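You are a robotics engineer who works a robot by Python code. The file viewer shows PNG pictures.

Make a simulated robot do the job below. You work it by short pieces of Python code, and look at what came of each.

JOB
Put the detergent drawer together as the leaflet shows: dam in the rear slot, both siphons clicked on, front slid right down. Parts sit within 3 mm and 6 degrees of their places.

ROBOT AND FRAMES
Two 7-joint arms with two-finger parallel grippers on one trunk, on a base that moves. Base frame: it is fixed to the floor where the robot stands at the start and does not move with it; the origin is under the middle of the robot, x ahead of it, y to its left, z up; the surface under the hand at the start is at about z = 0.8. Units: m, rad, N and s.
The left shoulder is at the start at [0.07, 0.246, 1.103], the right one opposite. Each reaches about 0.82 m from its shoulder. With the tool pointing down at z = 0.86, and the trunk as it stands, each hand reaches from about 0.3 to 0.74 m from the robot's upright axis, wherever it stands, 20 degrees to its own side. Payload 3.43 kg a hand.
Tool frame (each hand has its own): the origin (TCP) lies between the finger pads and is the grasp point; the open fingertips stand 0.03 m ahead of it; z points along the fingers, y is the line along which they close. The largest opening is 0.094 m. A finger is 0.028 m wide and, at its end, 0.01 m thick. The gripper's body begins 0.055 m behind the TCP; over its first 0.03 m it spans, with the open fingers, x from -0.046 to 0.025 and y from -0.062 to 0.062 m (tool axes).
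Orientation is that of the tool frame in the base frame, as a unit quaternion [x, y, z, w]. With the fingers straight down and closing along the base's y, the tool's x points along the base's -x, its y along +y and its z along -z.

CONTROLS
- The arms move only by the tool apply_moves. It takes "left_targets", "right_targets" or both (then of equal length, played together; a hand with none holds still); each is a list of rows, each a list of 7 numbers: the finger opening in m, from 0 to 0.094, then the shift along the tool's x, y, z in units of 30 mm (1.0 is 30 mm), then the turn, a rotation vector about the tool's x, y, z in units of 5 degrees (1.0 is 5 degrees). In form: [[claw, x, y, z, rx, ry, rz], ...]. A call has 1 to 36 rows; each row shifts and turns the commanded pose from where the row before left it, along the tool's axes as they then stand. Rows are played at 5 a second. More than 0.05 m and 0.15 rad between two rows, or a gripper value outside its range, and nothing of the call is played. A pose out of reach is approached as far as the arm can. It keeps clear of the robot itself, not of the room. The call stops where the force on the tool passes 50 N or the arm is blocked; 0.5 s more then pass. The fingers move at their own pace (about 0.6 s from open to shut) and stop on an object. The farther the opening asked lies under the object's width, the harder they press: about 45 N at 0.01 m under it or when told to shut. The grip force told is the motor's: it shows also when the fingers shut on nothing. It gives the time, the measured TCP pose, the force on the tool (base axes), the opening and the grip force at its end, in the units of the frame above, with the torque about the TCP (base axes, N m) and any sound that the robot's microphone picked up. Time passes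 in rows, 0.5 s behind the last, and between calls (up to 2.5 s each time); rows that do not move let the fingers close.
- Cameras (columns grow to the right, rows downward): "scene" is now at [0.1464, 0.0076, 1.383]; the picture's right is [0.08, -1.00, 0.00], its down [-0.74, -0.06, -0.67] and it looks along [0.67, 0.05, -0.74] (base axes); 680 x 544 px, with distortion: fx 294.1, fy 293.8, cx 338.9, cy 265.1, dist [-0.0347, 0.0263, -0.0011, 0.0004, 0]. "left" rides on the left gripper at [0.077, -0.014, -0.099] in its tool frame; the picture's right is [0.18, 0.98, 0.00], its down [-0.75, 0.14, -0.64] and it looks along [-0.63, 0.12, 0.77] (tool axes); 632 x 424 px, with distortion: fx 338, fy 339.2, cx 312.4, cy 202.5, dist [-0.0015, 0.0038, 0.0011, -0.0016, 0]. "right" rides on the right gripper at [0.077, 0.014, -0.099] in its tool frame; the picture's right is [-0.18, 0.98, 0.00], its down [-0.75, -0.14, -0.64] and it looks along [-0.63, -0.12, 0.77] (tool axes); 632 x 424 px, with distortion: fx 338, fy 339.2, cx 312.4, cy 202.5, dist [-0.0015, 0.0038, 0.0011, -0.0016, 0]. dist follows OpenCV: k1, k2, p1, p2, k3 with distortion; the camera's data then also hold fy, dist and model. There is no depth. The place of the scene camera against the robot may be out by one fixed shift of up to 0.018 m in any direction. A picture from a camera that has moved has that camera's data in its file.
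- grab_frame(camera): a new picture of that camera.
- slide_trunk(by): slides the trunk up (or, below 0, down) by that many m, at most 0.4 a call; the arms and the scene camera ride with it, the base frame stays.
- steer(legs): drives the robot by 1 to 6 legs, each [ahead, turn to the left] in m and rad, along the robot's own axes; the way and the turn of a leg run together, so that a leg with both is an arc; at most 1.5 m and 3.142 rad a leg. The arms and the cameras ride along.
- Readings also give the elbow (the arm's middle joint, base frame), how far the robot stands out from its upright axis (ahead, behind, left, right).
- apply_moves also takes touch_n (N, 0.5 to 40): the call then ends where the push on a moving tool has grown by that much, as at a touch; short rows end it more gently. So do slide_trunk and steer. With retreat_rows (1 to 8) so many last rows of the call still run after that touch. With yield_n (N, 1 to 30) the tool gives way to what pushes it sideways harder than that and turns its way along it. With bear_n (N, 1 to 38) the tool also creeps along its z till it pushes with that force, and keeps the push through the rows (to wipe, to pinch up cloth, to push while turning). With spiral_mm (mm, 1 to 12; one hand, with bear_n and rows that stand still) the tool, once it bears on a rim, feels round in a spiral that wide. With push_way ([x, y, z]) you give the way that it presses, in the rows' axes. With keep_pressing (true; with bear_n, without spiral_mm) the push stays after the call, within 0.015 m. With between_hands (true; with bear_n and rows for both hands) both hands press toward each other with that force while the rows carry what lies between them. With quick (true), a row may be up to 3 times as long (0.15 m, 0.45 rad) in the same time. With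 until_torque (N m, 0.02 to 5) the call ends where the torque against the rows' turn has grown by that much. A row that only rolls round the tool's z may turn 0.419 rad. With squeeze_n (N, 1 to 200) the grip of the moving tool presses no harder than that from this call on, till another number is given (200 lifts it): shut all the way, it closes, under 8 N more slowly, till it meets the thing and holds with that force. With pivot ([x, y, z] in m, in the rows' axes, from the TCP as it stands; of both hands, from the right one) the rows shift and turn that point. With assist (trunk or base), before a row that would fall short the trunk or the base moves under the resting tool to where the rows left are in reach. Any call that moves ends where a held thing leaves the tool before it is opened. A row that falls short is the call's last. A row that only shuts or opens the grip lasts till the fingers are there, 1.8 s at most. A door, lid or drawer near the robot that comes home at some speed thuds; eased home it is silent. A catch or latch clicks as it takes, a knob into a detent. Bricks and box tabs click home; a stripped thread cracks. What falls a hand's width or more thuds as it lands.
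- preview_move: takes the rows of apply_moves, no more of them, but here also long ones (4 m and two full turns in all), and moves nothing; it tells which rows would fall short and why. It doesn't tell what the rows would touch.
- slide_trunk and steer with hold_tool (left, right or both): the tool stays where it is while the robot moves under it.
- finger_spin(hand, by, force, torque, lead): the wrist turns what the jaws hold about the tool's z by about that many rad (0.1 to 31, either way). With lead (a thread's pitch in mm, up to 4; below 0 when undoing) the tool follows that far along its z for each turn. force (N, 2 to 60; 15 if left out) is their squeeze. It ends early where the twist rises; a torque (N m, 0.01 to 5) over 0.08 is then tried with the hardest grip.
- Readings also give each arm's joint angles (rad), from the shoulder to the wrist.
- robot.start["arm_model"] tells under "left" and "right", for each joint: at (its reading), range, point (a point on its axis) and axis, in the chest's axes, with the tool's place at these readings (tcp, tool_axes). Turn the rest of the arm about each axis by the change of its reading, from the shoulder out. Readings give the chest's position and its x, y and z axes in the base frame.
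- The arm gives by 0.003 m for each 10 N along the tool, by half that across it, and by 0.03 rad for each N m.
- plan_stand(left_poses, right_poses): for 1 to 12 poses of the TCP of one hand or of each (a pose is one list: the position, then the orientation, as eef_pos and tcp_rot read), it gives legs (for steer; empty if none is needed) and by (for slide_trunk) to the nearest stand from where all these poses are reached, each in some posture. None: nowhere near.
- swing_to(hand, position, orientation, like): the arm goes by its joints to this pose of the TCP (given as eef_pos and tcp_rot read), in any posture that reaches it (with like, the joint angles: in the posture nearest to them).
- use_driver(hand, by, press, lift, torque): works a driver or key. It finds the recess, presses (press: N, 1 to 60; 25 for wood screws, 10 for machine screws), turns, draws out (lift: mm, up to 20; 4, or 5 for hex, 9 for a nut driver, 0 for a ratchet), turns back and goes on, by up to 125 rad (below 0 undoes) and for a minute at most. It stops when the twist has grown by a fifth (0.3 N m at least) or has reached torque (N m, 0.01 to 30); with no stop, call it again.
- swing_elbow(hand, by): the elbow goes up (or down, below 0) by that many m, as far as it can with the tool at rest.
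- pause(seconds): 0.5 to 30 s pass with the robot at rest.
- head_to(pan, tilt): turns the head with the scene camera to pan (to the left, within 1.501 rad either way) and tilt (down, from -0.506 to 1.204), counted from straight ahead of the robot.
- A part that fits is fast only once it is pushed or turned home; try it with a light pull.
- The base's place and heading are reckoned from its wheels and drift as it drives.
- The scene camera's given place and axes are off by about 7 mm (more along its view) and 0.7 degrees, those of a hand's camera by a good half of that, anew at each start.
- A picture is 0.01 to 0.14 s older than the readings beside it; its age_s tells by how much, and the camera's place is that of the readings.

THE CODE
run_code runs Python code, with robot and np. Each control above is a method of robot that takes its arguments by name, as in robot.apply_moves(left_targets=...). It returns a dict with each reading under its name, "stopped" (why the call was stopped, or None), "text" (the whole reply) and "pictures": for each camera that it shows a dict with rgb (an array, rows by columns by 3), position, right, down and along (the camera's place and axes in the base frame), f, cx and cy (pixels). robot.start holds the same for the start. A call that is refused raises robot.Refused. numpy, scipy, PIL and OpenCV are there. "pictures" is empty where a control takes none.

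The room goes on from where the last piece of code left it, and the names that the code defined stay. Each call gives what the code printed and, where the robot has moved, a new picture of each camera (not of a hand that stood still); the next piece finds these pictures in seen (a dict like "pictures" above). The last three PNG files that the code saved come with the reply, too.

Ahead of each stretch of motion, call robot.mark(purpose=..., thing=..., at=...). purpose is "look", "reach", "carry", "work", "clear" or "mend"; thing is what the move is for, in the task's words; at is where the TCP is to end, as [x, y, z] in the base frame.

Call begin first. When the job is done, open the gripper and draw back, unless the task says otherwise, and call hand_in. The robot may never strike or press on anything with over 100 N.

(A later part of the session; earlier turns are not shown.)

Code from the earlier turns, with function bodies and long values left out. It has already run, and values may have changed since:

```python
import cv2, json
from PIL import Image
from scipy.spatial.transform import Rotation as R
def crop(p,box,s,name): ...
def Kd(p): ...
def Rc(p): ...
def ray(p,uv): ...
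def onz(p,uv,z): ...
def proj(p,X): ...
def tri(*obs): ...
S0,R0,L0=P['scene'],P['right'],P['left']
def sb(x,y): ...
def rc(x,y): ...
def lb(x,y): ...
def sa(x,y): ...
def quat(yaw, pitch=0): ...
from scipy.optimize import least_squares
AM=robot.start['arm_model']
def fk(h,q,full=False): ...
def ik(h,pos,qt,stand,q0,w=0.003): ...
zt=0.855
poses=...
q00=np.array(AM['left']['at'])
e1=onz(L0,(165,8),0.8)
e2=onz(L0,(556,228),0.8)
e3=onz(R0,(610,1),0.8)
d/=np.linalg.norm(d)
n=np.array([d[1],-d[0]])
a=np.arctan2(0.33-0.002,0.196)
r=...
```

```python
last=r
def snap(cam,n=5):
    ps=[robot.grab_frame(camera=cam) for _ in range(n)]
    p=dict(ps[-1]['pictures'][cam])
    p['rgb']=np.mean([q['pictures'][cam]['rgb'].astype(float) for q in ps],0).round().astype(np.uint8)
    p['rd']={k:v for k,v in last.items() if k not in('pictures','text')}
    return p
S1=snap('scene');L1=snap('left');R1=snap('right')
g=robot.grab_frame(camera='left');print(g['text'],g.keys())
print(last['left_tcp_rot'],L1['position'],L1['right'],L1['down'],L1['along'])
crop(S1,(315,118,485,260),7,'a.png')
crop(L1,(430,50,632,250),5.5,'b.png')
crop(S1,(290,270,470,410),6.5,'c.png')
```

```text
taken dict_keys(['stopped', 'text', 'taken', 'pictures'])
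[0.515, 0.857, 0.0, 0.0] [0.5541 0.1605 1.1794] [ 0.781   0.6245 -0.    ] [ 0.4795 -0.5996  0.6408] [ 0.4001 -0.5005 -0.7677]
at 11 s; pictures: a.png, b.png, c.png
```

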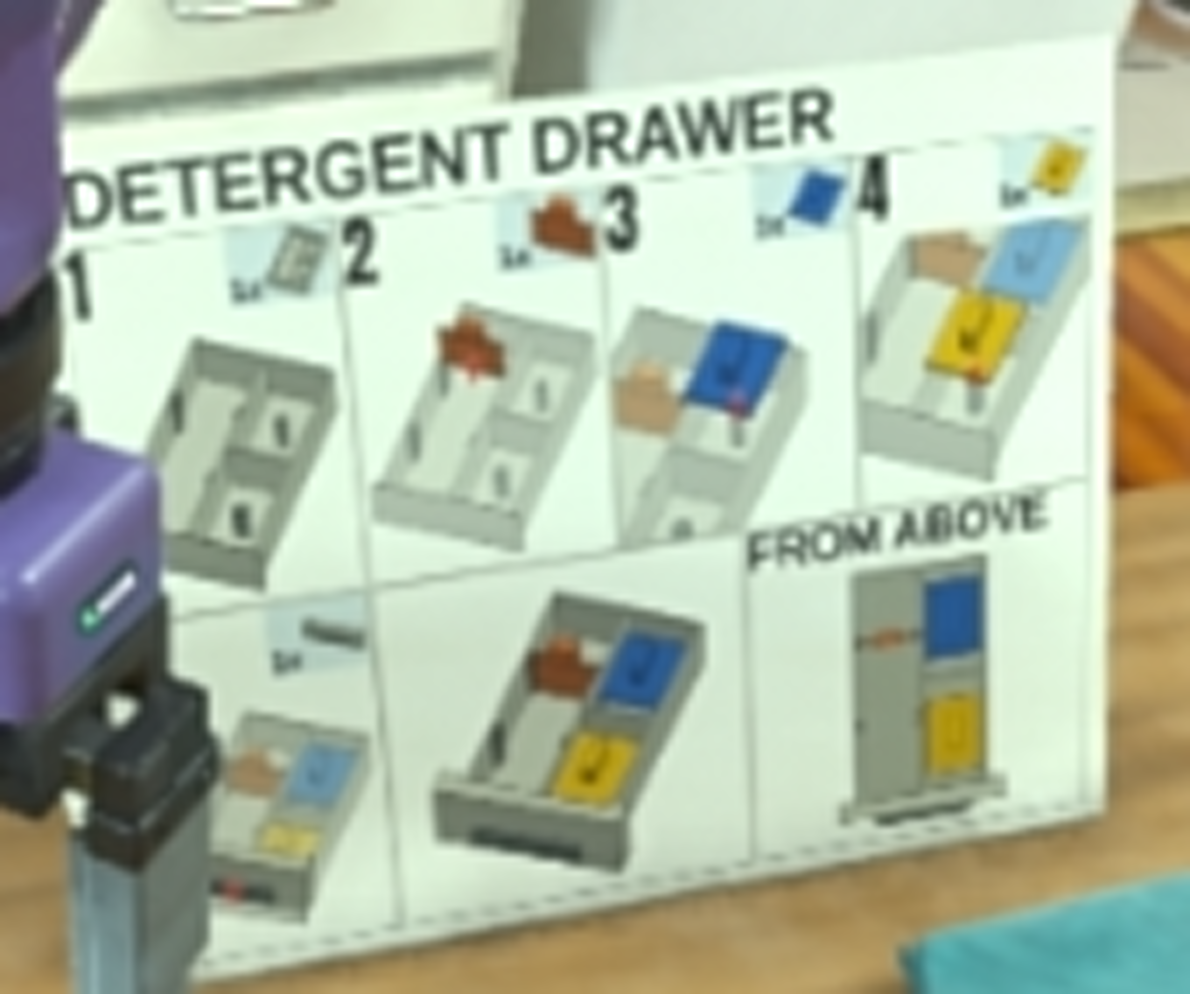

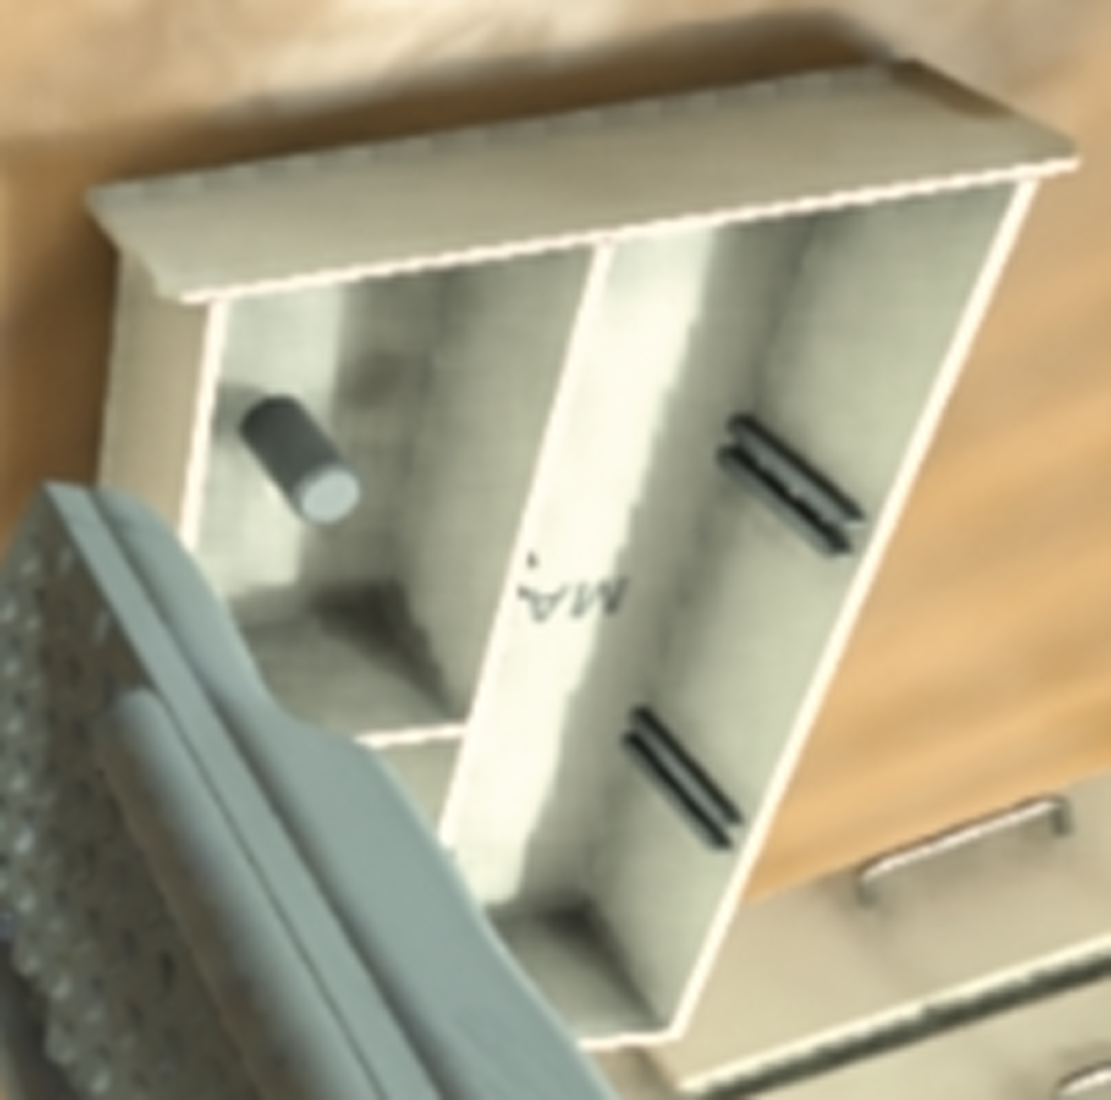

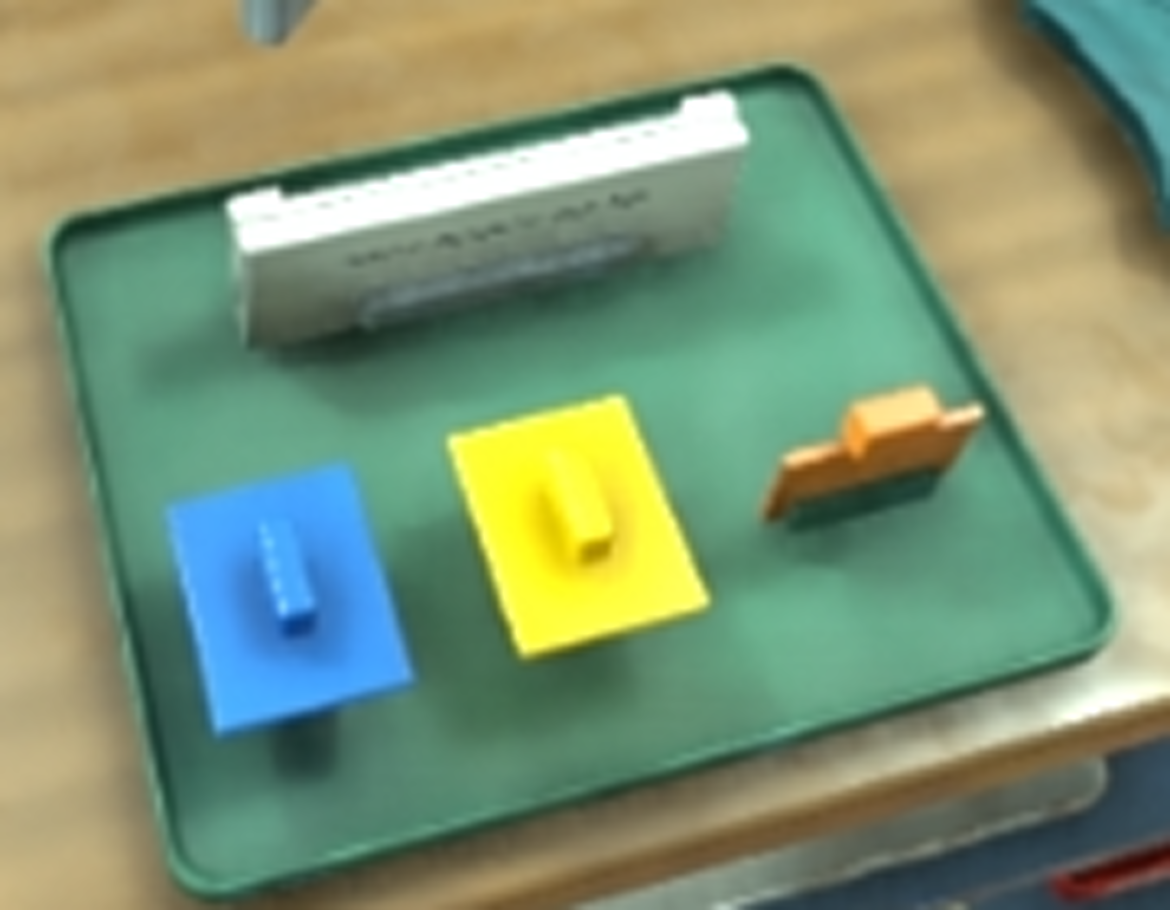

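```python
def cropg(p,box,s,name,pts=None,lines=None,step=10,gamma=1.0):
    im=p['rgb'];x0,y0,x1,y1=box
    c=cv2.resize(np.ascontiguousarray(im[y0:y1,x0:x1]),None,fx=s,fy=s,interpolation=cv2.INTER_CUBIC)
    if gamma!=1: c=(255*(c/255.)**gamma).astype(np.uint8)
    f=lambda u,v:(int(round(((u-x0+.5)*s-.5)*16)),int(round(((v-y0+.5)*s-.5)*16)))
    for u in range((x0//step+1)*step,x1,step):
        X=f(u,0)[0]//16;cv2.line(c,(X,0),(X,8),(255,0,0),1);cv2.putText(c,str(u),(X-12,20),0,.4,(255,0,0),1)
    for v in range((y0//step+1)*step,y1,step):
        Y=f(0,v)[1]//16;cv2.line(c,(0,Y),(8,Y),(255,0,0),1);cv2.putText(c,str(v),(10,Y+4),0,.4,(255,0,0),1)
    if pts is not None:
        for u,v in pts: cv2.circle(c,f(u,v),40,(255,0,255),1,cv2.LINE_AA,4)
    if lines is not None:
        for a,b in lines:
            if max(abs(np.r_[a,b]))<5000: cv2.line(c,f(*a),f(*b),(255,0,255),1,cv2.LINE_AA,4)
    if name: Image.fromarray(c).save(name)
    return c
def un(box,s): return lambda x,y:(box[0]+(x+.5)/s-.5,box[1]+(y+.5)/s-.5)
cropg(L1,(50,0,220,110),7,'a.png')
cropg(R1,(440,20,632,150),6,'b.png')
cropg(L1,(190,45,330,170),8,'c.png')
print('blue tube edge',onz(R0,rc(922,197),0.804),'plate',np.mean([onz(R0,rc(*a),0.846) for a in ((1090,156),(961,140),(880,298),(998,312))],0))
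```

```text
blue tube edge [0.5143 0.0977 0.804 ] plate [0.5156 0.1037 0.846 ]
at 11 s; pictures: a.png, b.png, c.png
```

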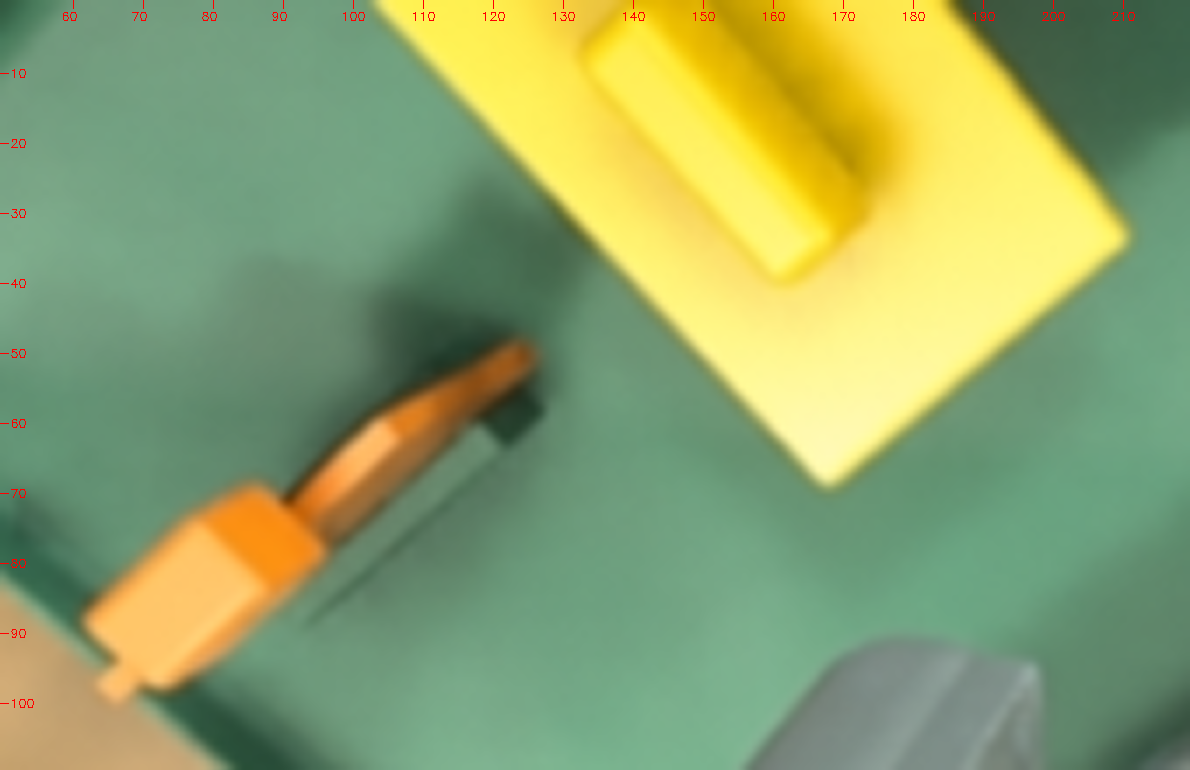

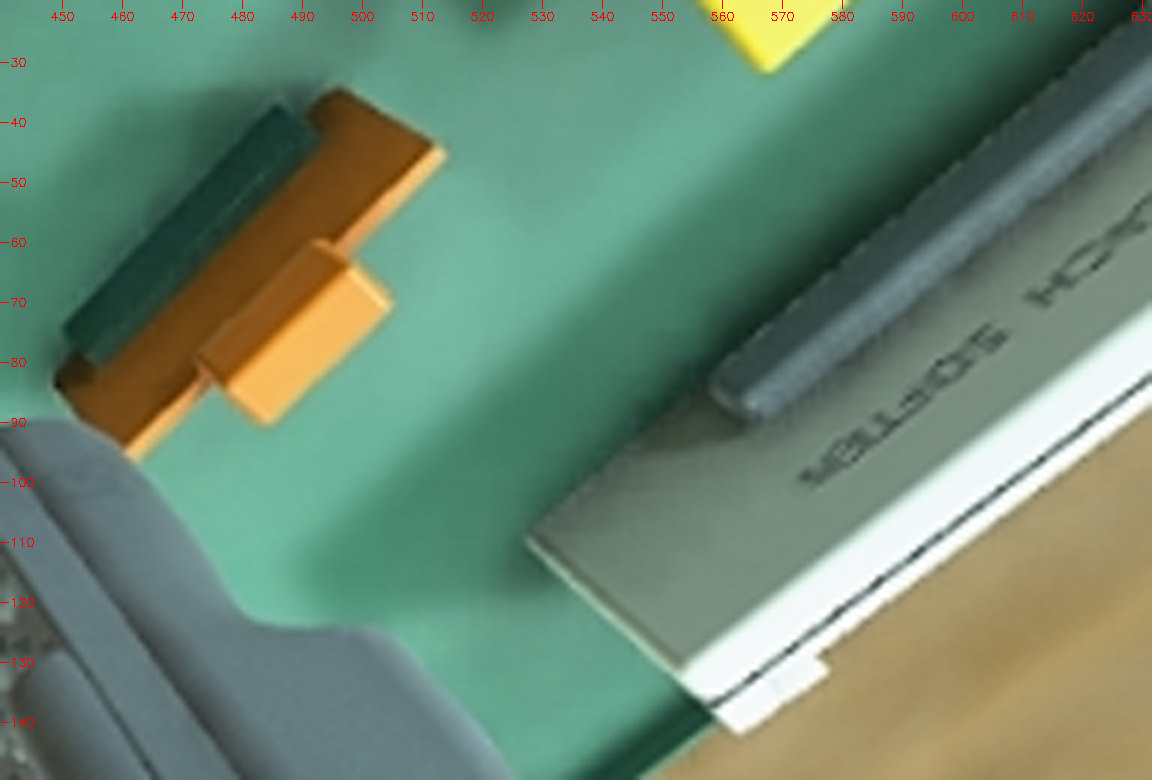

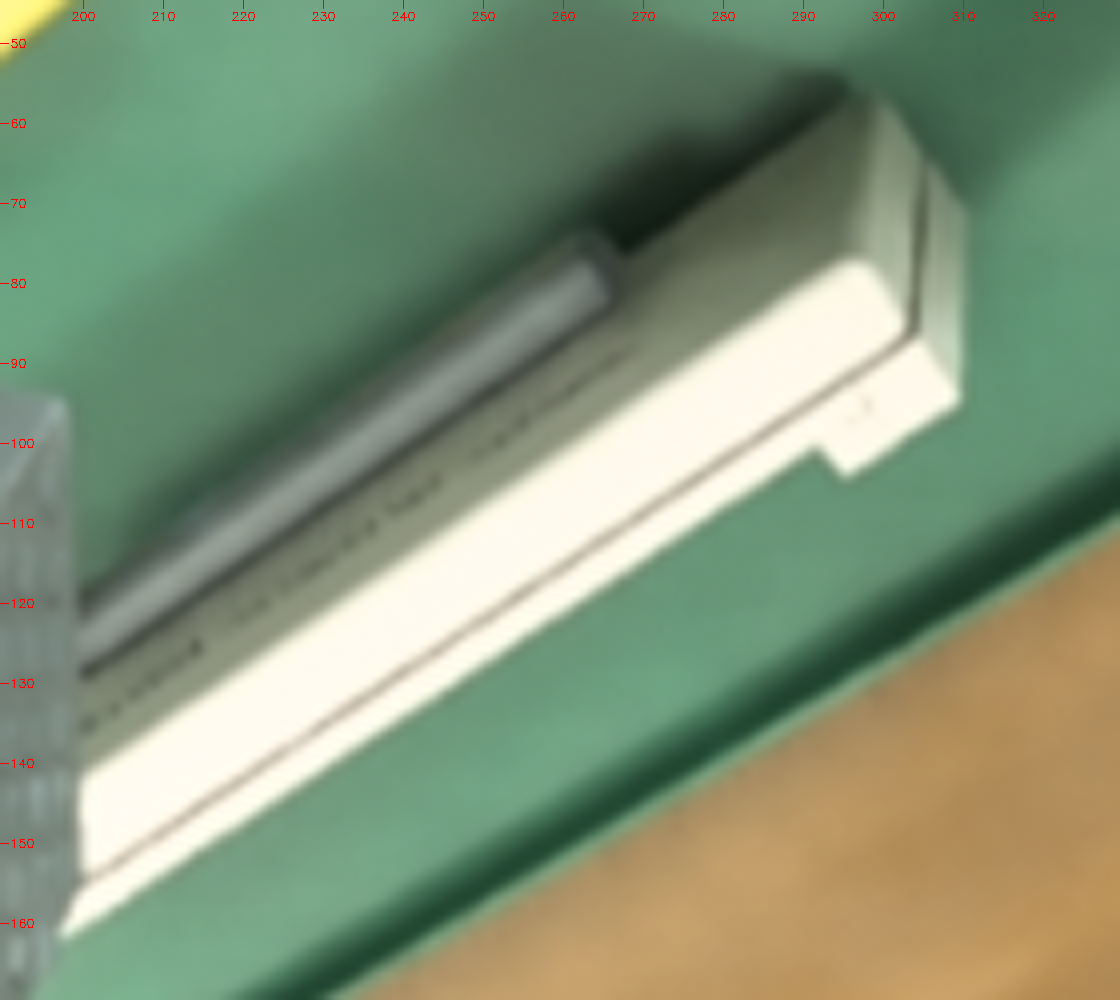

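```python
A=un((50,0,220,110),7);B=un((440,20,632,150),6);C=un((290,270,470,410),6.5)
T={'tab top nl':(A(202,515),B(352,262)),'tab top fl':(A(272,590),B(394,302)),'tab top fr':(A(155,692),B(268,427)),'tab top nr':(A(80,620),B(225,385)),
'sh nl':(A(383,417),B(435,143)),'sh fl':(A(402,437),B(448,156)),'bot nl':(A(521,338),B(338,85)),'yel fr':(A(828,490),B(768,75))}
for k,(a,b) in T.items(): print(k,tri((L1,a),(R1,b)))
print('sh far', onz(L1,A(96,684),0.84),onz(L1,A(117,704),0.84),onz(L1,A(383,417),0.84),onz(L1,A(402,437),0.84))
D=un((430,50,632,250),5.5)
print('bottom',onz(L1,D(88,190),0.8),onz(L1,D(915,58),0.8))
for z in (0.85,0.855):
  for k,a in {'fl r':(178,298),'fl l':(1078,160),'rear l':(683,1036),'mid':(603,236),'cross':(462,733),'rib':(735,835),'rib f':(857,535),'post':(329,495)}.items(): print(k,onz(L1,D(*a),z))
print('post base',onz(L1,D(272,425),0.803),onz(L1,D(329,495),0.83))
E=un((190,45,330,170),8)
for z in (0.86,):
  for k,a in {'a':(860,252),'b':(911,333),'c':(962,402),'d':(847,480),'e':(818,447),'f':(60,937),'g':(85,772)}.items(): print(k,onz(L1,E(*a),z))
print(onz(L1,E(872,85),0.804),onz(L1,E(968,205),0.804))
print(onz(R1,B(524,540),0.804),onz(R1,B(677,672),0.86),onz(R1,B(677,672),0.865))
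```

```text
tab top nl (array([ 0.456 , -0.0581,  0.8682]), [0.0024, 0.0024])
tab top fl (array([ 0.4662, -0.0615,  0.8694]), [0.0021, 0.0021])
tab top fr (array([ 0.4583, -0.0855,  0.8704]), [0.0023, 0.0023])
tab top nr (array([ 0.4476, -0.0818,  0.8694]), [0.0022, 0.0022])
sh nl (array([ 0.4663, -0.0399,  0.853 ]), [0.0022, 0.0022])
sh fl (array([ 0.4693, -0.0408,  0.8536]), [0.0024, 0.0024])
bot nl (array([ 0.4676, -0.0404,  0.8127]), [0.0022, 0.0022])
yel fr (array([ 0.5155, -0.0151,  0.8471]), [0.0022, 0.0022])
sh far [ 0.441 -0.111  0.84 ] [ 0.4442 -0.1124  0.84  ] [ 0.4619 -0.0456  0.84  ] [ 0.4648 -0.0466  0.84  ]
bottom [0.761  0.1438 0.8   ] [0.8669 0.2622 0.8   ]
fl r [0.7634 0.1439 0.85  ]
fl l [0.8663 0.259  0.85  ]
rear l [1.0284 0.1062 0.85  ]
mid [0.8139 0.1995 0.85  ]
cross [0.8971 0.1226 0.85  ]
rib [0.9731 0.1463 0.85  ]
rib f [0.9138 0.2    0.85  ]
post [0.8219 0.1379 0.85  ]
fl r [0.7603 0.1441 0.855 ]
fl l [0.8616 0.2575 0.855 ]
rear l [1.0212 0.107  0.855 ]
mid [0.8099 0.1989 0.855 ]
cross [0.8919 0.1232 0.855 ]
rib [0.9668 0.1465 0.855 ]
rib f [0.9084 0.1994 0.855 ]
post [0.8178 0.1383 0.855 ]
post base [0.8346 0.1368 0.803 ] [0.8382 0.1366 0.83  ]
a [0.6131 0.0638 0.86  ]
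b [0.6236 0.0599 0.86  ]
c [0.6336 0.0571 0.86  ]
d [0.6287 0.0403 0.86  ]
e [0.6233 0.0415 0.86  ]
f [ 0.5829 -0.0819  0.86  ]
g [ 0.5737 -0.0559  0.86  ]
[0.6114 0.0654 0.804 ] [0.6311 0.0611 0.804 ]
[ 0.5684 -0.1067  0.804 ] [ 0.5714 -0.1071  0.86  ] [ 0.5669 -0.1058  0.865 ]
at 11 s; pictures: none, as the robot has not moved
```

```python
LOG=[]
def brief(r,h='left'):
    print('stopped',r['stopped'],'| pos',r[h+'_eef_pos'],'ypr',ypr(r[h+'_tcp_rot']),'F',r[h+'_force'],'T',r[h+'_torque'],'w',r[h+'_width'],'gf',r[h+'_gripper_force'])
    print('   q',r[h+'_joint angles'],'elbow',r[h+'_elbow'],'chest',r['chest position'])
    for l in r['text'].split('\n'):
        if not l.startswith(('time_s','left_eef','left_tcp','left_force:','left_torque:','left_width','left_gripper','left_joint','left_elbow','right_','trunk','robot x','stands','chest','head')): print('   >>',l)
def ypr(q):
    return np.round((R.from_quat(q)*R.from_quat([0,1,0,0]).inv()).as_euler('ZYX',degrees=True),2)
def rows_from(p0,q0,samples):
    rows=[];p=np.array(p0,float);Q=R.from_quat(q0)
    for pp,qq,w in samples:
        Qn=R.from_quat(qq)
        rows.append([float(w)]+[float(x) for x in Q.inv().apply(np.array(pp)-p)/0.03]+[float(x) for x in np.degrees((Q.inv()*Qn).as_rotvec())/5])
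        p=np.array(pp,float);Q=Qn
    return rows
def line(p0,q0,p1,q1,w0,w1,n):
    s=np.arange(1,n+1)/n; s=0.5*s+0.5*(3*s**2-2*s**3)
    Q0=R.from_quat(q0);rv=(Q0.inv()*R.from_quat(q1)).as_rotvec()
    return [(np.array(p0)+(np.array(p1)-p0)*t,(Q0*R.from_rotvec(rv*t)).as_quat(),w0+(w1-w0)*min(1,1.5*t)) for t in s]
p0=np.array(last['right_eef_pos']);q0=last['right_tcp_rot'];p1=p0+0.14*np.array([-0.883,-0.47,0])
robot.mark(purpose='clear',thing='dam',at=list(map(float,p1)))
last=robot.apply_moves(right_targets=rows_from(p0,q0,line(p0,q0,p1,q0,0.094,0.094,6)));brief(last,'right')
STAND=(0.2034,0.3313,np.radians(-62),1.1027)
tgt=[0.452,-0.071,0.985]
q,e=ik('left',tgt,quat(-18.5),STAND,np.array([2.5,0.45,0.7,1.5,-0.6,-1.2,2.1]));print(q,e)
robot.mark(purpose='reach',thing='dam',at=tgt)
try:
    last=robot.swing_to(hand='left',position=tgt,orientation=list(map(float,quat(-18.5))),like=list(map(float,q)));brief(last)
except robot.Refused as ex: print('refused',ex)
```

```text
stopped None | pos [0.1654, -0.1409, 1.1128] ypr [-61.85   0.06   0.1 ] F [-0.3, -0.4, 0.5] T [-0.01, 0.0, -0.01] w 0.0939 gf 0.2
   q [2.794, 0.983, 0.792, 2.007, 1.56, 2.007, -3.018] elbow [-0.1429, -0.0223, 1.2612] chest [0.203, 0.3318, 1.1028]
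   >> right hand out of reach, approached as far as the arm can: row 6 (row 6: joint 7 at its end (1 is at the shoulder); short by 0.017 m and 0.0 rad)
   >> right joints allow a turn about the tool's z of: [5.934, 0.0]
[ 2.3951  0.178   0.8317  1.6798 -0.3454 -1.3177  2.1002] 1.114443053695254e-05
stopped None | pos [0.452, -0.0712, 0.9839] ypr [-18.3   -0.02  -0.11] F [0.4, 0.0, -0.4] T [0.02, 0.03, -0.04] w 0.094 gf 0.1
   q [2.436, 0.138, 0.778, 1.677, -0.288, -1.274, 2.04] elbow [0.5649, 0.2179, 1.3123] chest [0.2025, 0.3314, 1.1032]
at 18 s; pictures: scene, right, left
```

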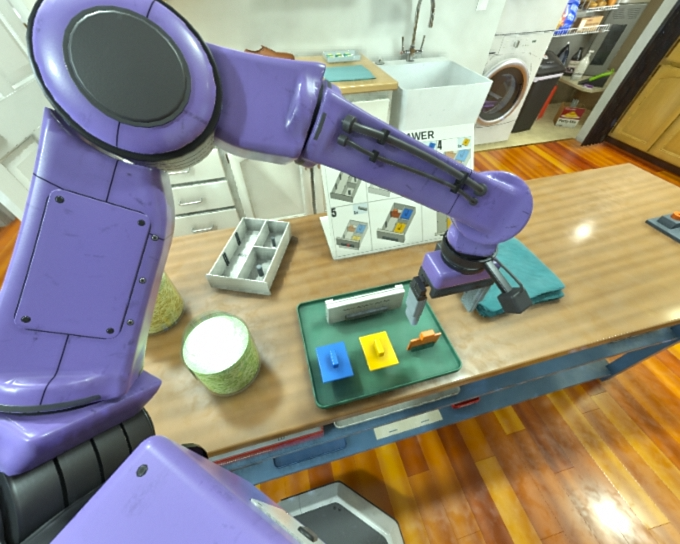

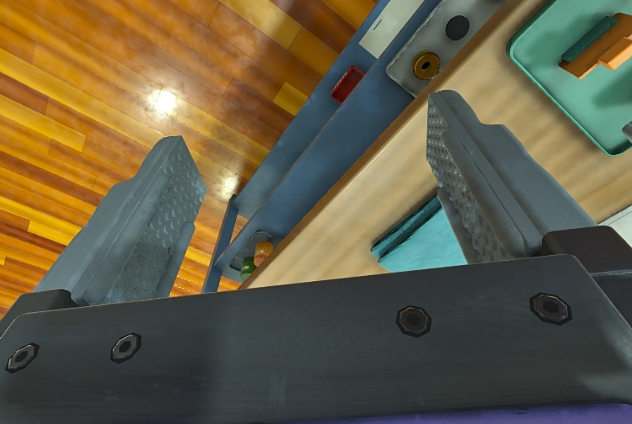

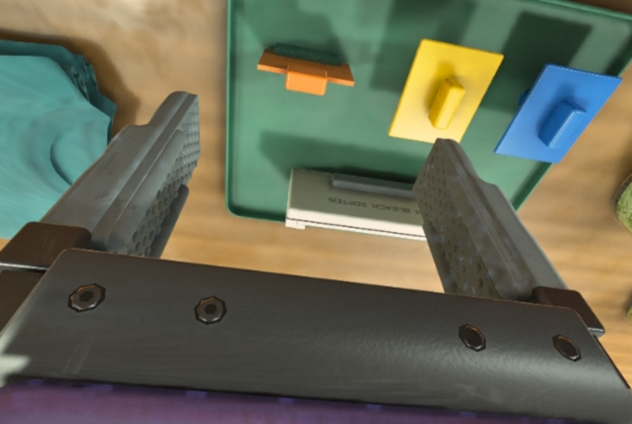

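```python
L2=snap('left');S2=snap('scene');R2=snap('right')
def camtool(p):
    rd=p['rd'];Q=R.from_quat(rd['left_tcp_rot'])
    Pm,Om=fk('left',rd['left_joint angles']);Rb=np.array(rd['chest axes']).T
    Pm=Rb@Pm+rd['chest position'];Om=Rb@Om
    print('off',Q.inv().apply(p['position']-rd['left_eef_pos']),'rot',np.degrees(R.from_matrix(Q.as_matrix().T@Rc(p)).as_rotvec()),'| fk off',Om.T@(p['position']-Pm),np.degrees(R.from_matrix(Om.T@Rc(p)).as_rotvec()))
L0['rd']=robot.start
for p in (L0,L1,L2): camtool(p)
print(seen['left']['position'],L2['position'])
cropg(L2,(245,30,365,110),10,'a.png')
cropg(L2,(380,30,632,175),5,'b.png')
cropg(L2,(275,155,440,250),7,'c.png')
```

```text
off [ 0.0787 -0.0131 -0.0991] rot [-33.2459 -27.5949  75.9288] | fk off [ 0.0781 -0.0141 -0.0989] [-33.1773 -27.5495  75.9893]
off [ 0.0778 -0.0141 -0.0985] rot [-33.1726 -27.5185  75.909 ] | fk off [ 0.0785 -0.0137 -0.0989] [-33.2197 -27.6174  76.021 ]
off [ 0.077  -0.0145 -0.0991] rot [-33.1992 -27.7234  76.001 ] | fk off [ 0.0776 -0.014  -0.0978] [-33.2841 -27.6699  76.0048]
[ 0.3744 -0.0606  1.083 ] [ 0.3744 -0.0606  1.083 ]
at 18 s; pictures: a.png, b.png, c.png
```

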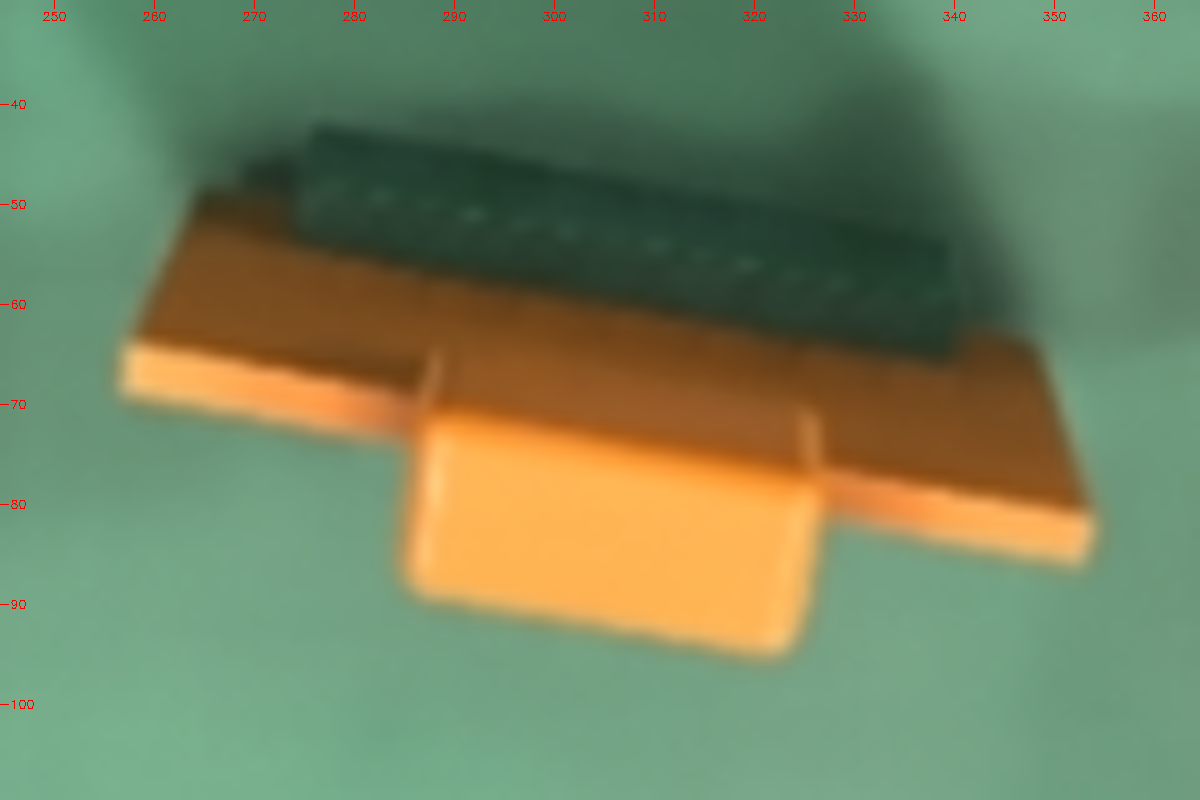

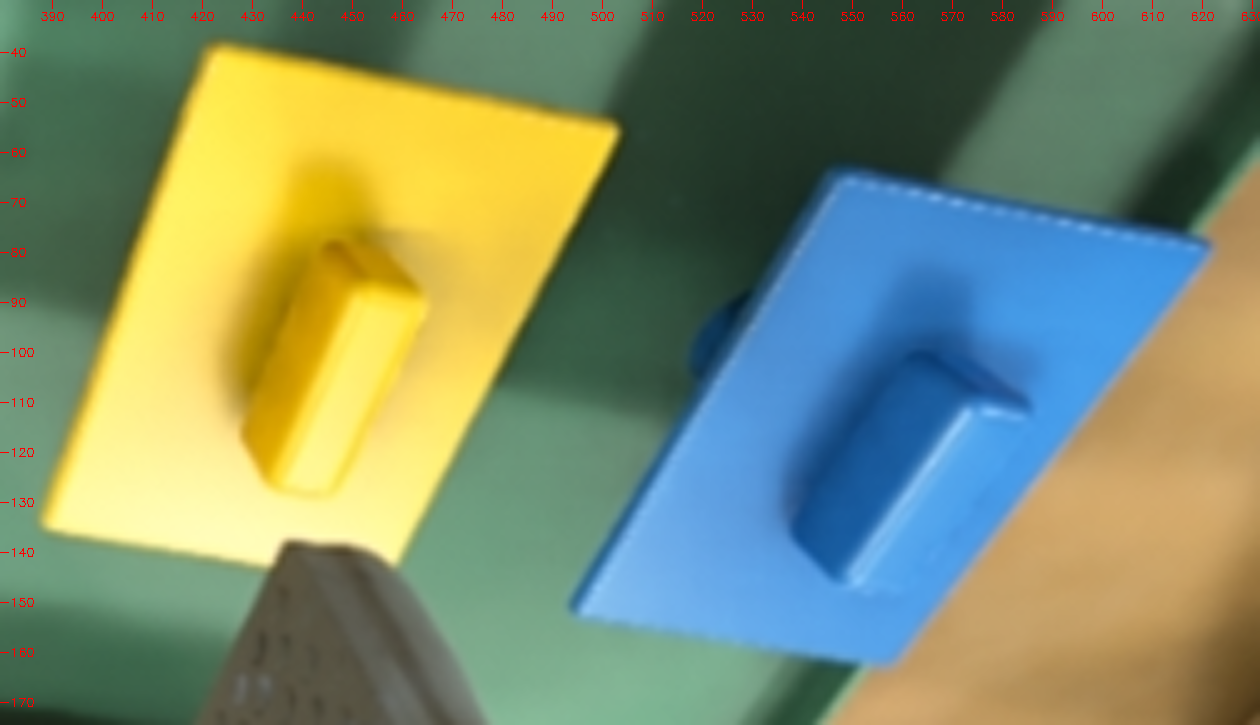

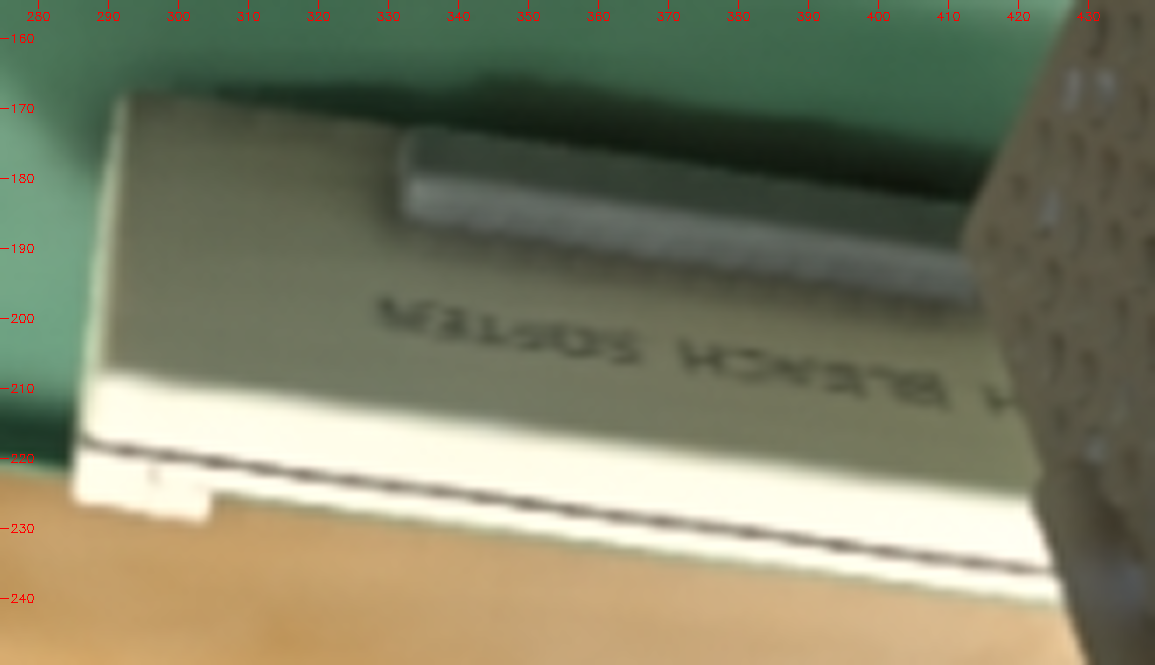

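```python
A2=un((245,30,365,110),10);B2=un((380,30,632,175),5);C2=un((275,155,440,250),7)
T={'tab top nl':(A(202,515),A2(826,485)),'tab top fl':(A(272,590),A2(797,660)),'tab top fr':(A(155,692),A2(402,595)),'tab top nr':(A(80,620),A2(420,416)),
'sh nl':(A(383,417),A2(1097,516)),'sh fl':(A(402,437),A2(1085,567)),'sh nr':(A(96,684),A2(124,339)),'sh fr':(A(117,704),A2(118,392)),'bot nl':(A(521,338),A2(1040,345)),'yel fr':(A(828,490),B2(46,527)),'yel fl':(A(1130,238),B2(392,582))}
for k,(a,b) in T.items(): print(k,tri((L1,a),(L2,b)))
fp=[[x,y,z] for x in (-.014,.014) for y in (-.047,.047,-0.057,0.057) for z in (0.03,)]+[[0,.047,0],[0,-.047,0],[0,.047,.03],[0,-.047,.03]]
OFF=np.array([0.0779,-0.0140,-0.0987]);RTC=R.from_rotvec(np.radians([-33.22,-27.61,75.975])).as_matrix()
def toolpose(p):
    O=Rc(p)@RTC.T; return np.array(p['position'])-O@OFF,O
Pt,Ot=toolpose(L2);uv=proj(L2,np.array(fp)@Ot.T+Pt)
cropg(L2,(80,80,230,270),5,'a.png',pts=uv,gamma=0.7)
cropg(L2,(400,125,560,310),5,'b.png',pts=uv,gamma=0.7)
```

```text
tab top nl (array([ 0.4538, -0.0617,  0.8611]), [0.0013, 0.0013])
tab top fl (array([ 0.4644, -0.0649,  0.8631]), [0.0013, 0.0013])
tab top fr (array([ 0.4562, -0.09  ,  0.8633]), [0.0016, 0.0016])
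tab top nr (array([ 0.4453, -0.0868,  0.8619]), [0.0017, 0.0017])
sh nl (array([ 0.4642, -0.0432,  0.8455]), [0.0012, 0.0012])
sh fl (array([ 0.4673, -0.0441,  0.846 ]), [0.0014, 0.0014])
sh nr (array([ 0.4433, -0.1083,  0.845 ]), [0.0013, 0.0013])
sh fr (array([ 0.4466, -0.1094,  0.8453]), [0.0013, 0.0013])
bot nl (array([ 0.4655, -0.0439,  0.8041]), [0.0014, 0.0014])
yel fr (array([ 0.5141, -0.0179,  0.8391]), [0.0009, 0.0009])
yel fl (array([0.5318, 0.0385, 0.8396]), [0.0006, 0.0006])
at 18 s; pictures: a.png, b.png
```

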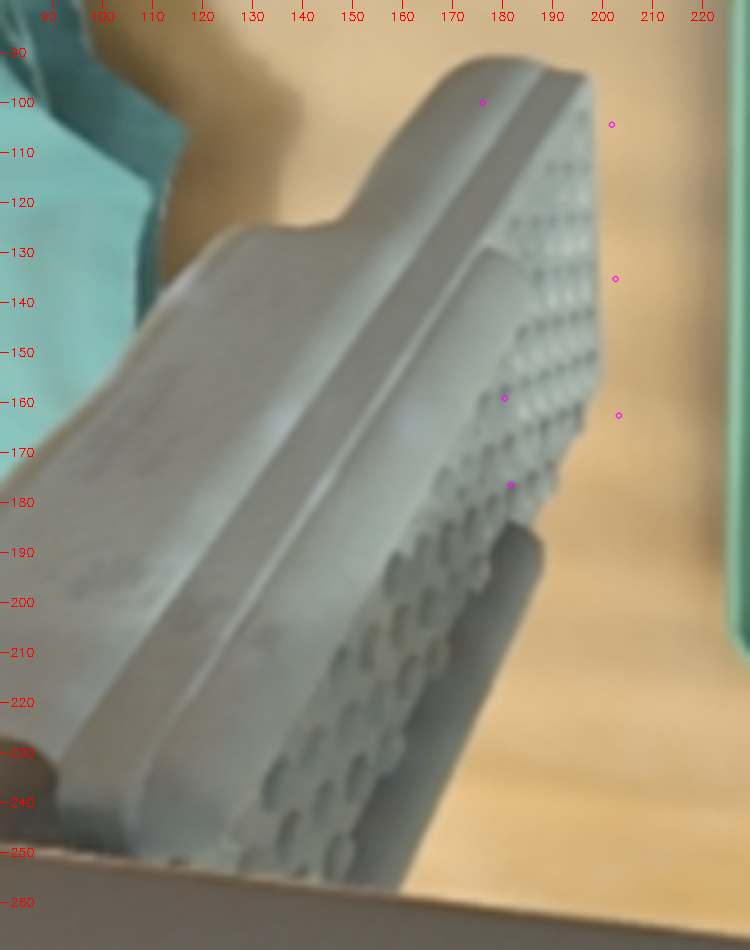

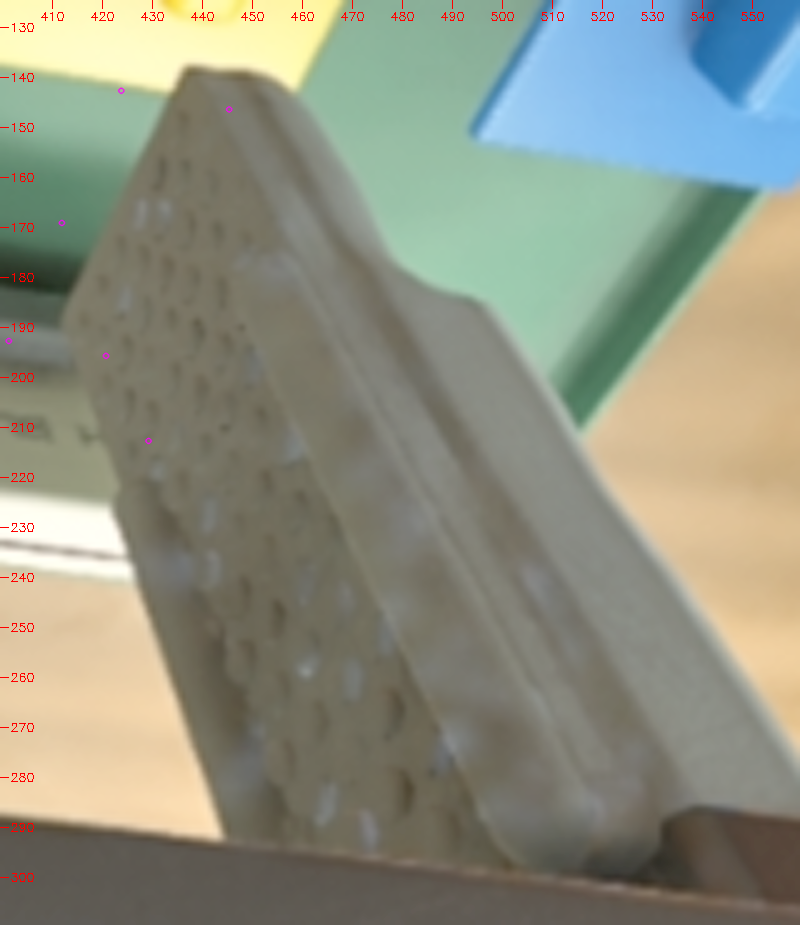

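```python
VIEWS={'L0':(L0,'left',0),'L1':(L1,'left',1),'L2':(L2,'left',1),'R0':(R0,'right',0),'R1':(R1,'right',1),'S0':(S0,'scene',0),'S1':(S1,'scene',1)}
OBS={}
def ob(name,**kw): OBS.setdefault(name,{}).update(kw)
for k,(a,b) in T.items(): ob(k,L1=a,L2=b)
for k,b in {'tab top nl':B(352,262),'tab top fl':B(394,302),'tab top fr':B(268,427),'tab top nr':B(225,385),'sh nl':B(435,143),'sh fl':B(448,156),'bot nl':B(338,85),'yel fr':B(768,75)}.items(): ob(k,R1=b)
ob('bot nr',L2=A2(198,186),R1=B(52,384))
ob('yel nl',L2=B2(622,123),L0=lb(431,266),R0=rc(886,127),S0=sb(359,818),S1=C(710,600))
ob('yel nr',L2=B2(213,46),L0=lb(154,143),R0=rc(750,108),S0=sb(487,862),S1=C(523,657))
ob('yel fr',L0=lb(151,406),S0=sb(546,725),S1=C(624,396));ob('yel fl',L0=lb(397,503),S0=sb(424,687),S1=C(446,438))
ob('blue nr',L2=B2(840,174),L0=lb(567,330),R0=rc(961,140),S0=sb(288,792),S1=C(413,680))
ob('blue nl',L2=B2(1214,241),R0=rc(1090,156),S0=sb(172,748),S1=C(219,733))
ob('blue fr',L2=B2(576,615),R0=rc(880,298),S0=sb(357,665),S1=C(349,463))
ob('blue fl',L2=B2(893,668),R0=rc(998,312),S0=sb(246,630),S1=C(166,507))
ob('fr top rr',L2=C2(72,501),R1=B(740,737),R0=rc(508,449));ob('fr hook r',L2=C2(208,522),R1=B(832,672),R0=rc(541,453))
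ob('fr bot r',L2=C2(119,89),R1=B(524,540))
ob('dr bot r',L1=D(88,190),L0=lb(832,996),S0=sa(445,792))
def corr(p,m,e=np.zeros(6),drift=None):
    q=dict(p);Rm=Rc(p);pos=np.array(p['position'])+Rm@m[:3]+e[:3]
    Rm=cv2.Rodrigues(np.array(e[3:],float))[0]@Rm@cv2.Rodrigues(np.array(m[3:6],float))[0]
    if drift is not None:
        Rz=cv2.Rodrigues(np.array([0,0,drift[2]]))[0];pos=Rz@pos+[drift[0],drift[1],0];Rm=Rz@Rm
    q['position']=pos;q['right'],q['down'],q['along']=Rm.T;return q
LEVEL=[['yel nl','yel nr','yel fr','yel fl'],['blue nl','blue nr','blue fr','blue fl'],['sh nl','sh nr','sh fl','sh fr']]
def BA(verbose=True):
    global MOUNT,PTS,CV
    vn=list(VIEWS);pn=[k for k in OBS if len([v for v in OBS[k] if v in VIEWS])>1];cams=['left','right','scene']
    X0=np.array([tri(*[(VIEWS[v][0],uv) for v,uv in OBS[k].items() if v in VIEWS])[0] for k in pn])
    nv=len(vn);o=21+6*nv
    sig=np.r_[[.0025,.0025,.004,.005,.005,.005]*2,[.012,.012,.014,.01,.01,.01],[.02,.02,.03],[.0004,.0004,.0004,.0007,.0007,.0007]*nv]
    idx={v:[i for i,k in enumerate(pn) if v in OBS[k]] for v in vn};U={v:np.array([OBS[pn[i]][v] for i in idx[v]]) for v in vn}
    def views(x): return {v:corr(VIEWS[v][0],x[6*cams.index(VIEWS[v][1]):][:6],x[21+6*i:27+6*i],x[18:21] if VIEWS[v][2]==0 else None) for i,v in enumerate(vn)}
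    def f(x):
        X=x[o:].reshape(-1,3);V=views(x);res=[x[:o]/sig]
        for v in vn:
            if idx[v]: res.append(((proj(V[v],X[idx[v]])-U[v])/(0.5 if VIEWS[v][1]=='left' else 0.8)).ravel())
        for g in LEVEL:
            z=np.array([X[pn.index(k),2] for k in g if k in pn])
            if len(z)>1: res.append((z-z.mean())/0.0004)
        return np.concatenate(res)
    s=least_squares(f,np.r_[np.zeros(o),X0.ravel()],x_scale=0.001,loss='soft_l1',f_scale=2,max_nfev=25)
    x=s.x;cov=np.linalg.inv(s.jac.T@s.jac);sd=np.sqrt(np.diag(cov))
    MOUNT={c:x[6*i:6*i+6] for i,c in enumerate(cams)};PTS=dict(zip(pn,x[o:].reshape(-1,3)));CV=views(x)
    print('cost',s.cost,'n',len(s.fun)-len(x))
    print('left mount (tool mm)',RTC@x[:3]*1e3,'sd',np.sqrt(np.diag(RTC@cov[:3,:3]@RTC.T))*1e3,'rot deg',np.degrees(x[3:6]),np.degrees(sd[3:6]),'drift',x[18:21])
    if verbose:
        for k in pn: print(k,PTS[k],{v:np.round(proj(CV[v],PTS[k])[0]-uv,1).tolist() for v,uv in OBS[k].items() if v in VIEWS})
BA()
```

```text
cost 198.73749267013955 n 98
left mount (tool mm) [-4.9035 -0.8667  0.8466] sd [1.7356 1.4526 2.9935] rot deg [-0.3781  0.1436 -0.4207] [0.2296 0.1541 0.1744] drift [-0.0016 -0.0003  0.0016]
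tab top nl [ 0.4581 -0.065   0.8669] {'L1': [-0.0, 0.1], 'L2': [0.0, -0.0], 'R1': [-0.1, -0.2]}
tab top fl [ 0.4686 -0.0681  0.8686] {'L1': [0.0, -0.1], 'L2': [-0.1, -0.1], 'R1': [0.6, 0.2]}
tab top fr [ 0.4608 -0.0926  0.8694] {'L1': [0.0, 0.3], 'L2': [0.2, -0.2], 'R1': [-0.2, 0.4]}
tab top nr [ 0.4501 -0.0894  0.8683] {'L1': [0.1, 0.5], 'L2': [0.5, -0.3], 'R1': [-0.5, 0.9]}
sh nl [ 0.4683 -0.0469  0.8517] {'L1': [-0.1, 0.1], 'L2': [0.0, 0.1], 'R1': [0.1, -0.2]}
sh fl [ 0.4714 -0.0479  0.8519] {'L1': [0.2, 0.3], 'L2': [0.0, -0.3], 'R1': [-0.0, -0.2]}
sh nr [ 0.4483 -0.1104  0.8517] {'L1': [-0.1, -0.1], 'L2': [-0.0, 0.1]}
sh fr [ 0.4516 -0.1116  0.8518] {'L1': [0.0, -0.1], 'L2': [-0.1, 0.0]}
bot nl [ 0.4698 -0.0477  0.8113] {'L1': [0.1, 0.3], 'L2': [0.1, -0.2], 'R1': [0.1, 0.1]}
yel fr [ 0.517 -0.022  0.845] {'L1': [-0.5, -0.3], 'L2': [-0.5, 0.3], 'R1': [-0.1, -0.3], 'L0': [0.5, 0.3], 'S0': [0.6, 0.9], 'S1': [-0.6, -0.6]}
yel fl [0.5341 0.0337 0.8448] {'L1': [-0.3, -0.6], 'L2': [-0.3, 0.3], 'L0': [0.0, 0.3], 'S0': [0.1, 0.4], 'S1': [-0.3, -0.4]}
bot nr [ 0.4498 -0.1103  0.8128] {'L2': [-0.0, -0.0], 'R1': [0.1, -0.1]}
yel nl [0.4655 0.0543 0.8448] {'L2': [0.1, 0.3], 'L0': [-0.5, -0.3], 'R0': [0.3, 0.1], 'S0': [0.3, 0.4], 'S1': [-29.0, 8.0]}
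yel nr [ 0.4486 -0.001   0.845 ] {'L2': [0.1, 0.1], 'L0': [0.5, -0.3], 'R0': [0.3, 0.5], 'S0': [0.9, 0.8], 'S1': [28.6, -8.6]}
blue nr [0.4756 0.0849 0.8453] {'L2': [0.1, -0.1], 'L0': [-0.1, 0.3], 'R0': [0.1, -0.3], 'S0': [0.5, 0.2], 'S1': [0.0, -0.3]}
blue nl [0.4918 0.1391 0.8455] {'L2': [-0.1, 0.1], 'R0': [0.2, -0.3], 'S0': [-0.2, 0.7], 'S1': [0.0, -0.3]}
blue fr [0.5433 0.0643 0.8455] {'L2': [0.0, -0.1], 'R0': [-0.0, 0.0], 'S0': [0.3, 0.4], 'S1': [-0.6, -0.6]}
blue fl [0.5603 0.1189 0.8455] {'L2': [0.2, -0.2], 'R0': [-1.0, 0.1], 'S0': [-0.3, -0.2], 'S1': [-0.6, -0.7]}
fr top rr [ 0.5809 -0.1149  0.8703] {'L2': [-0.1, 0.1], 'R1': [-0.2, -0.5], 'R0': [0.2, 0.1]}
fr hook r [ 0.5867 -0.0986  0.8702] {'L2': [-0.2, 0.1], 'R1': [-0.2, -0.6], 'R0': [0.5, 0.3]}
fr bot r [ 0.5522 -0.1064  0.8231] {'L2': [0.1, 0.0], 'R1': [-0.2, 0.1]}
dr bot r [0.7621 0.138  0.8019] {'L1': [0.2, -0.1], 'L0': [-0.3, -0.2], 'S0': [0.1, -0.5]}
at 18 s; pictures: none, as the robot has not moved
```

```python
OBS['yel nl']['S1'],OBS['yel nr']['S1']=OBS['yel nr']['S1'],OBS['yel nl']['S1']
BA(False)
c=np.mean([PTS[k] for k in ('sh nl','sh nr','sh fl','sh fr')],0);d=PTS['sh nl']+PTS['sh fl']-PTS['sh nr']-PTS['sh fr'];yw=np.degrees(np.arctan2(-d[0],d[1]));print(c,yw,np.linalg.norm(d)/2)
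CMD={'p':np.array(tgt),'q':quat(-18.5),'w':0.094}
def play(samples,**kw):
    global last
    last=robot.apply_moves(left_targets=rows_from(CMD['p'],CMD['q'],samples),**kw)
    CMD.update(p=np.array(samples[-1][0]),q=samples[-1][1],w=samples[-1][2]);brief(last)
    if 'left' in last['pictures']:
        Pt,Ot=toolpose(last['pictures']['left']);print('   cmd',CMD['p'],ypr(CMD['q']),'cam-tcp',Pt,ypr(R.from_matrix(Ot).as_quat()))
    LOG.append((dict(CMD),{k:v for k,v in last.items() if k!='pictures'}))
    return last
def go(p,q=None,w=None,n=5,**kw):
    return play(line(CMD['p'],CMD['q'],np.array(p,float),CMD['q'] if q is None else q,CMD['w'],CMD['w'] if w is None else w,n),**kw)
def mark(purpose,thing,at): robot.mark(purpose=purpose,thing=thing,at=[float(x) for x in at])
mark('reach','dam',[c[0],c[1],0.886])
go([c[0],c[1],0.915],quat(yw),0.05,5)
L3=snap('left')
cropg(L3,(220,50,400,180),6.5,'a.png')
cropg(L3,(400,30,632,230),5,'b.png')
```

```text
cost 27.95790262869373 n 98
left mount (tool mm) [-4.6746 -0.6914  0.5783] sd [1.7169 1.437  2.9613] rot deg [-0.3352  0.137  -0.4311] [0.2245 0.153  0.1735] drift [-0.0015  0.0001  0.0018]
[ 0.4597 -0.079   0.8517] -17.334733141454546 0.066758710940235
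stopped None | pos [0.46, -0.079, 0.9163] ypr [-17.25   0.03   0.23] F [-0.1, 0.5, 0.1] T [0.01, -0.01, 0.0] w 0.0498 gf 0.2
   q [2.311, 0.084, 0.707, 1.662, -0.396, -1.114, 2.016] elbow [0.5656, 0.1862, 1.2826] chest [0.2026, 0.3313, 1.1027]
   >> left joints allow a turn about the tool's z of: [6.109, -1.396]
at 20 s; pictures: scene, left, a.png, b.png
```

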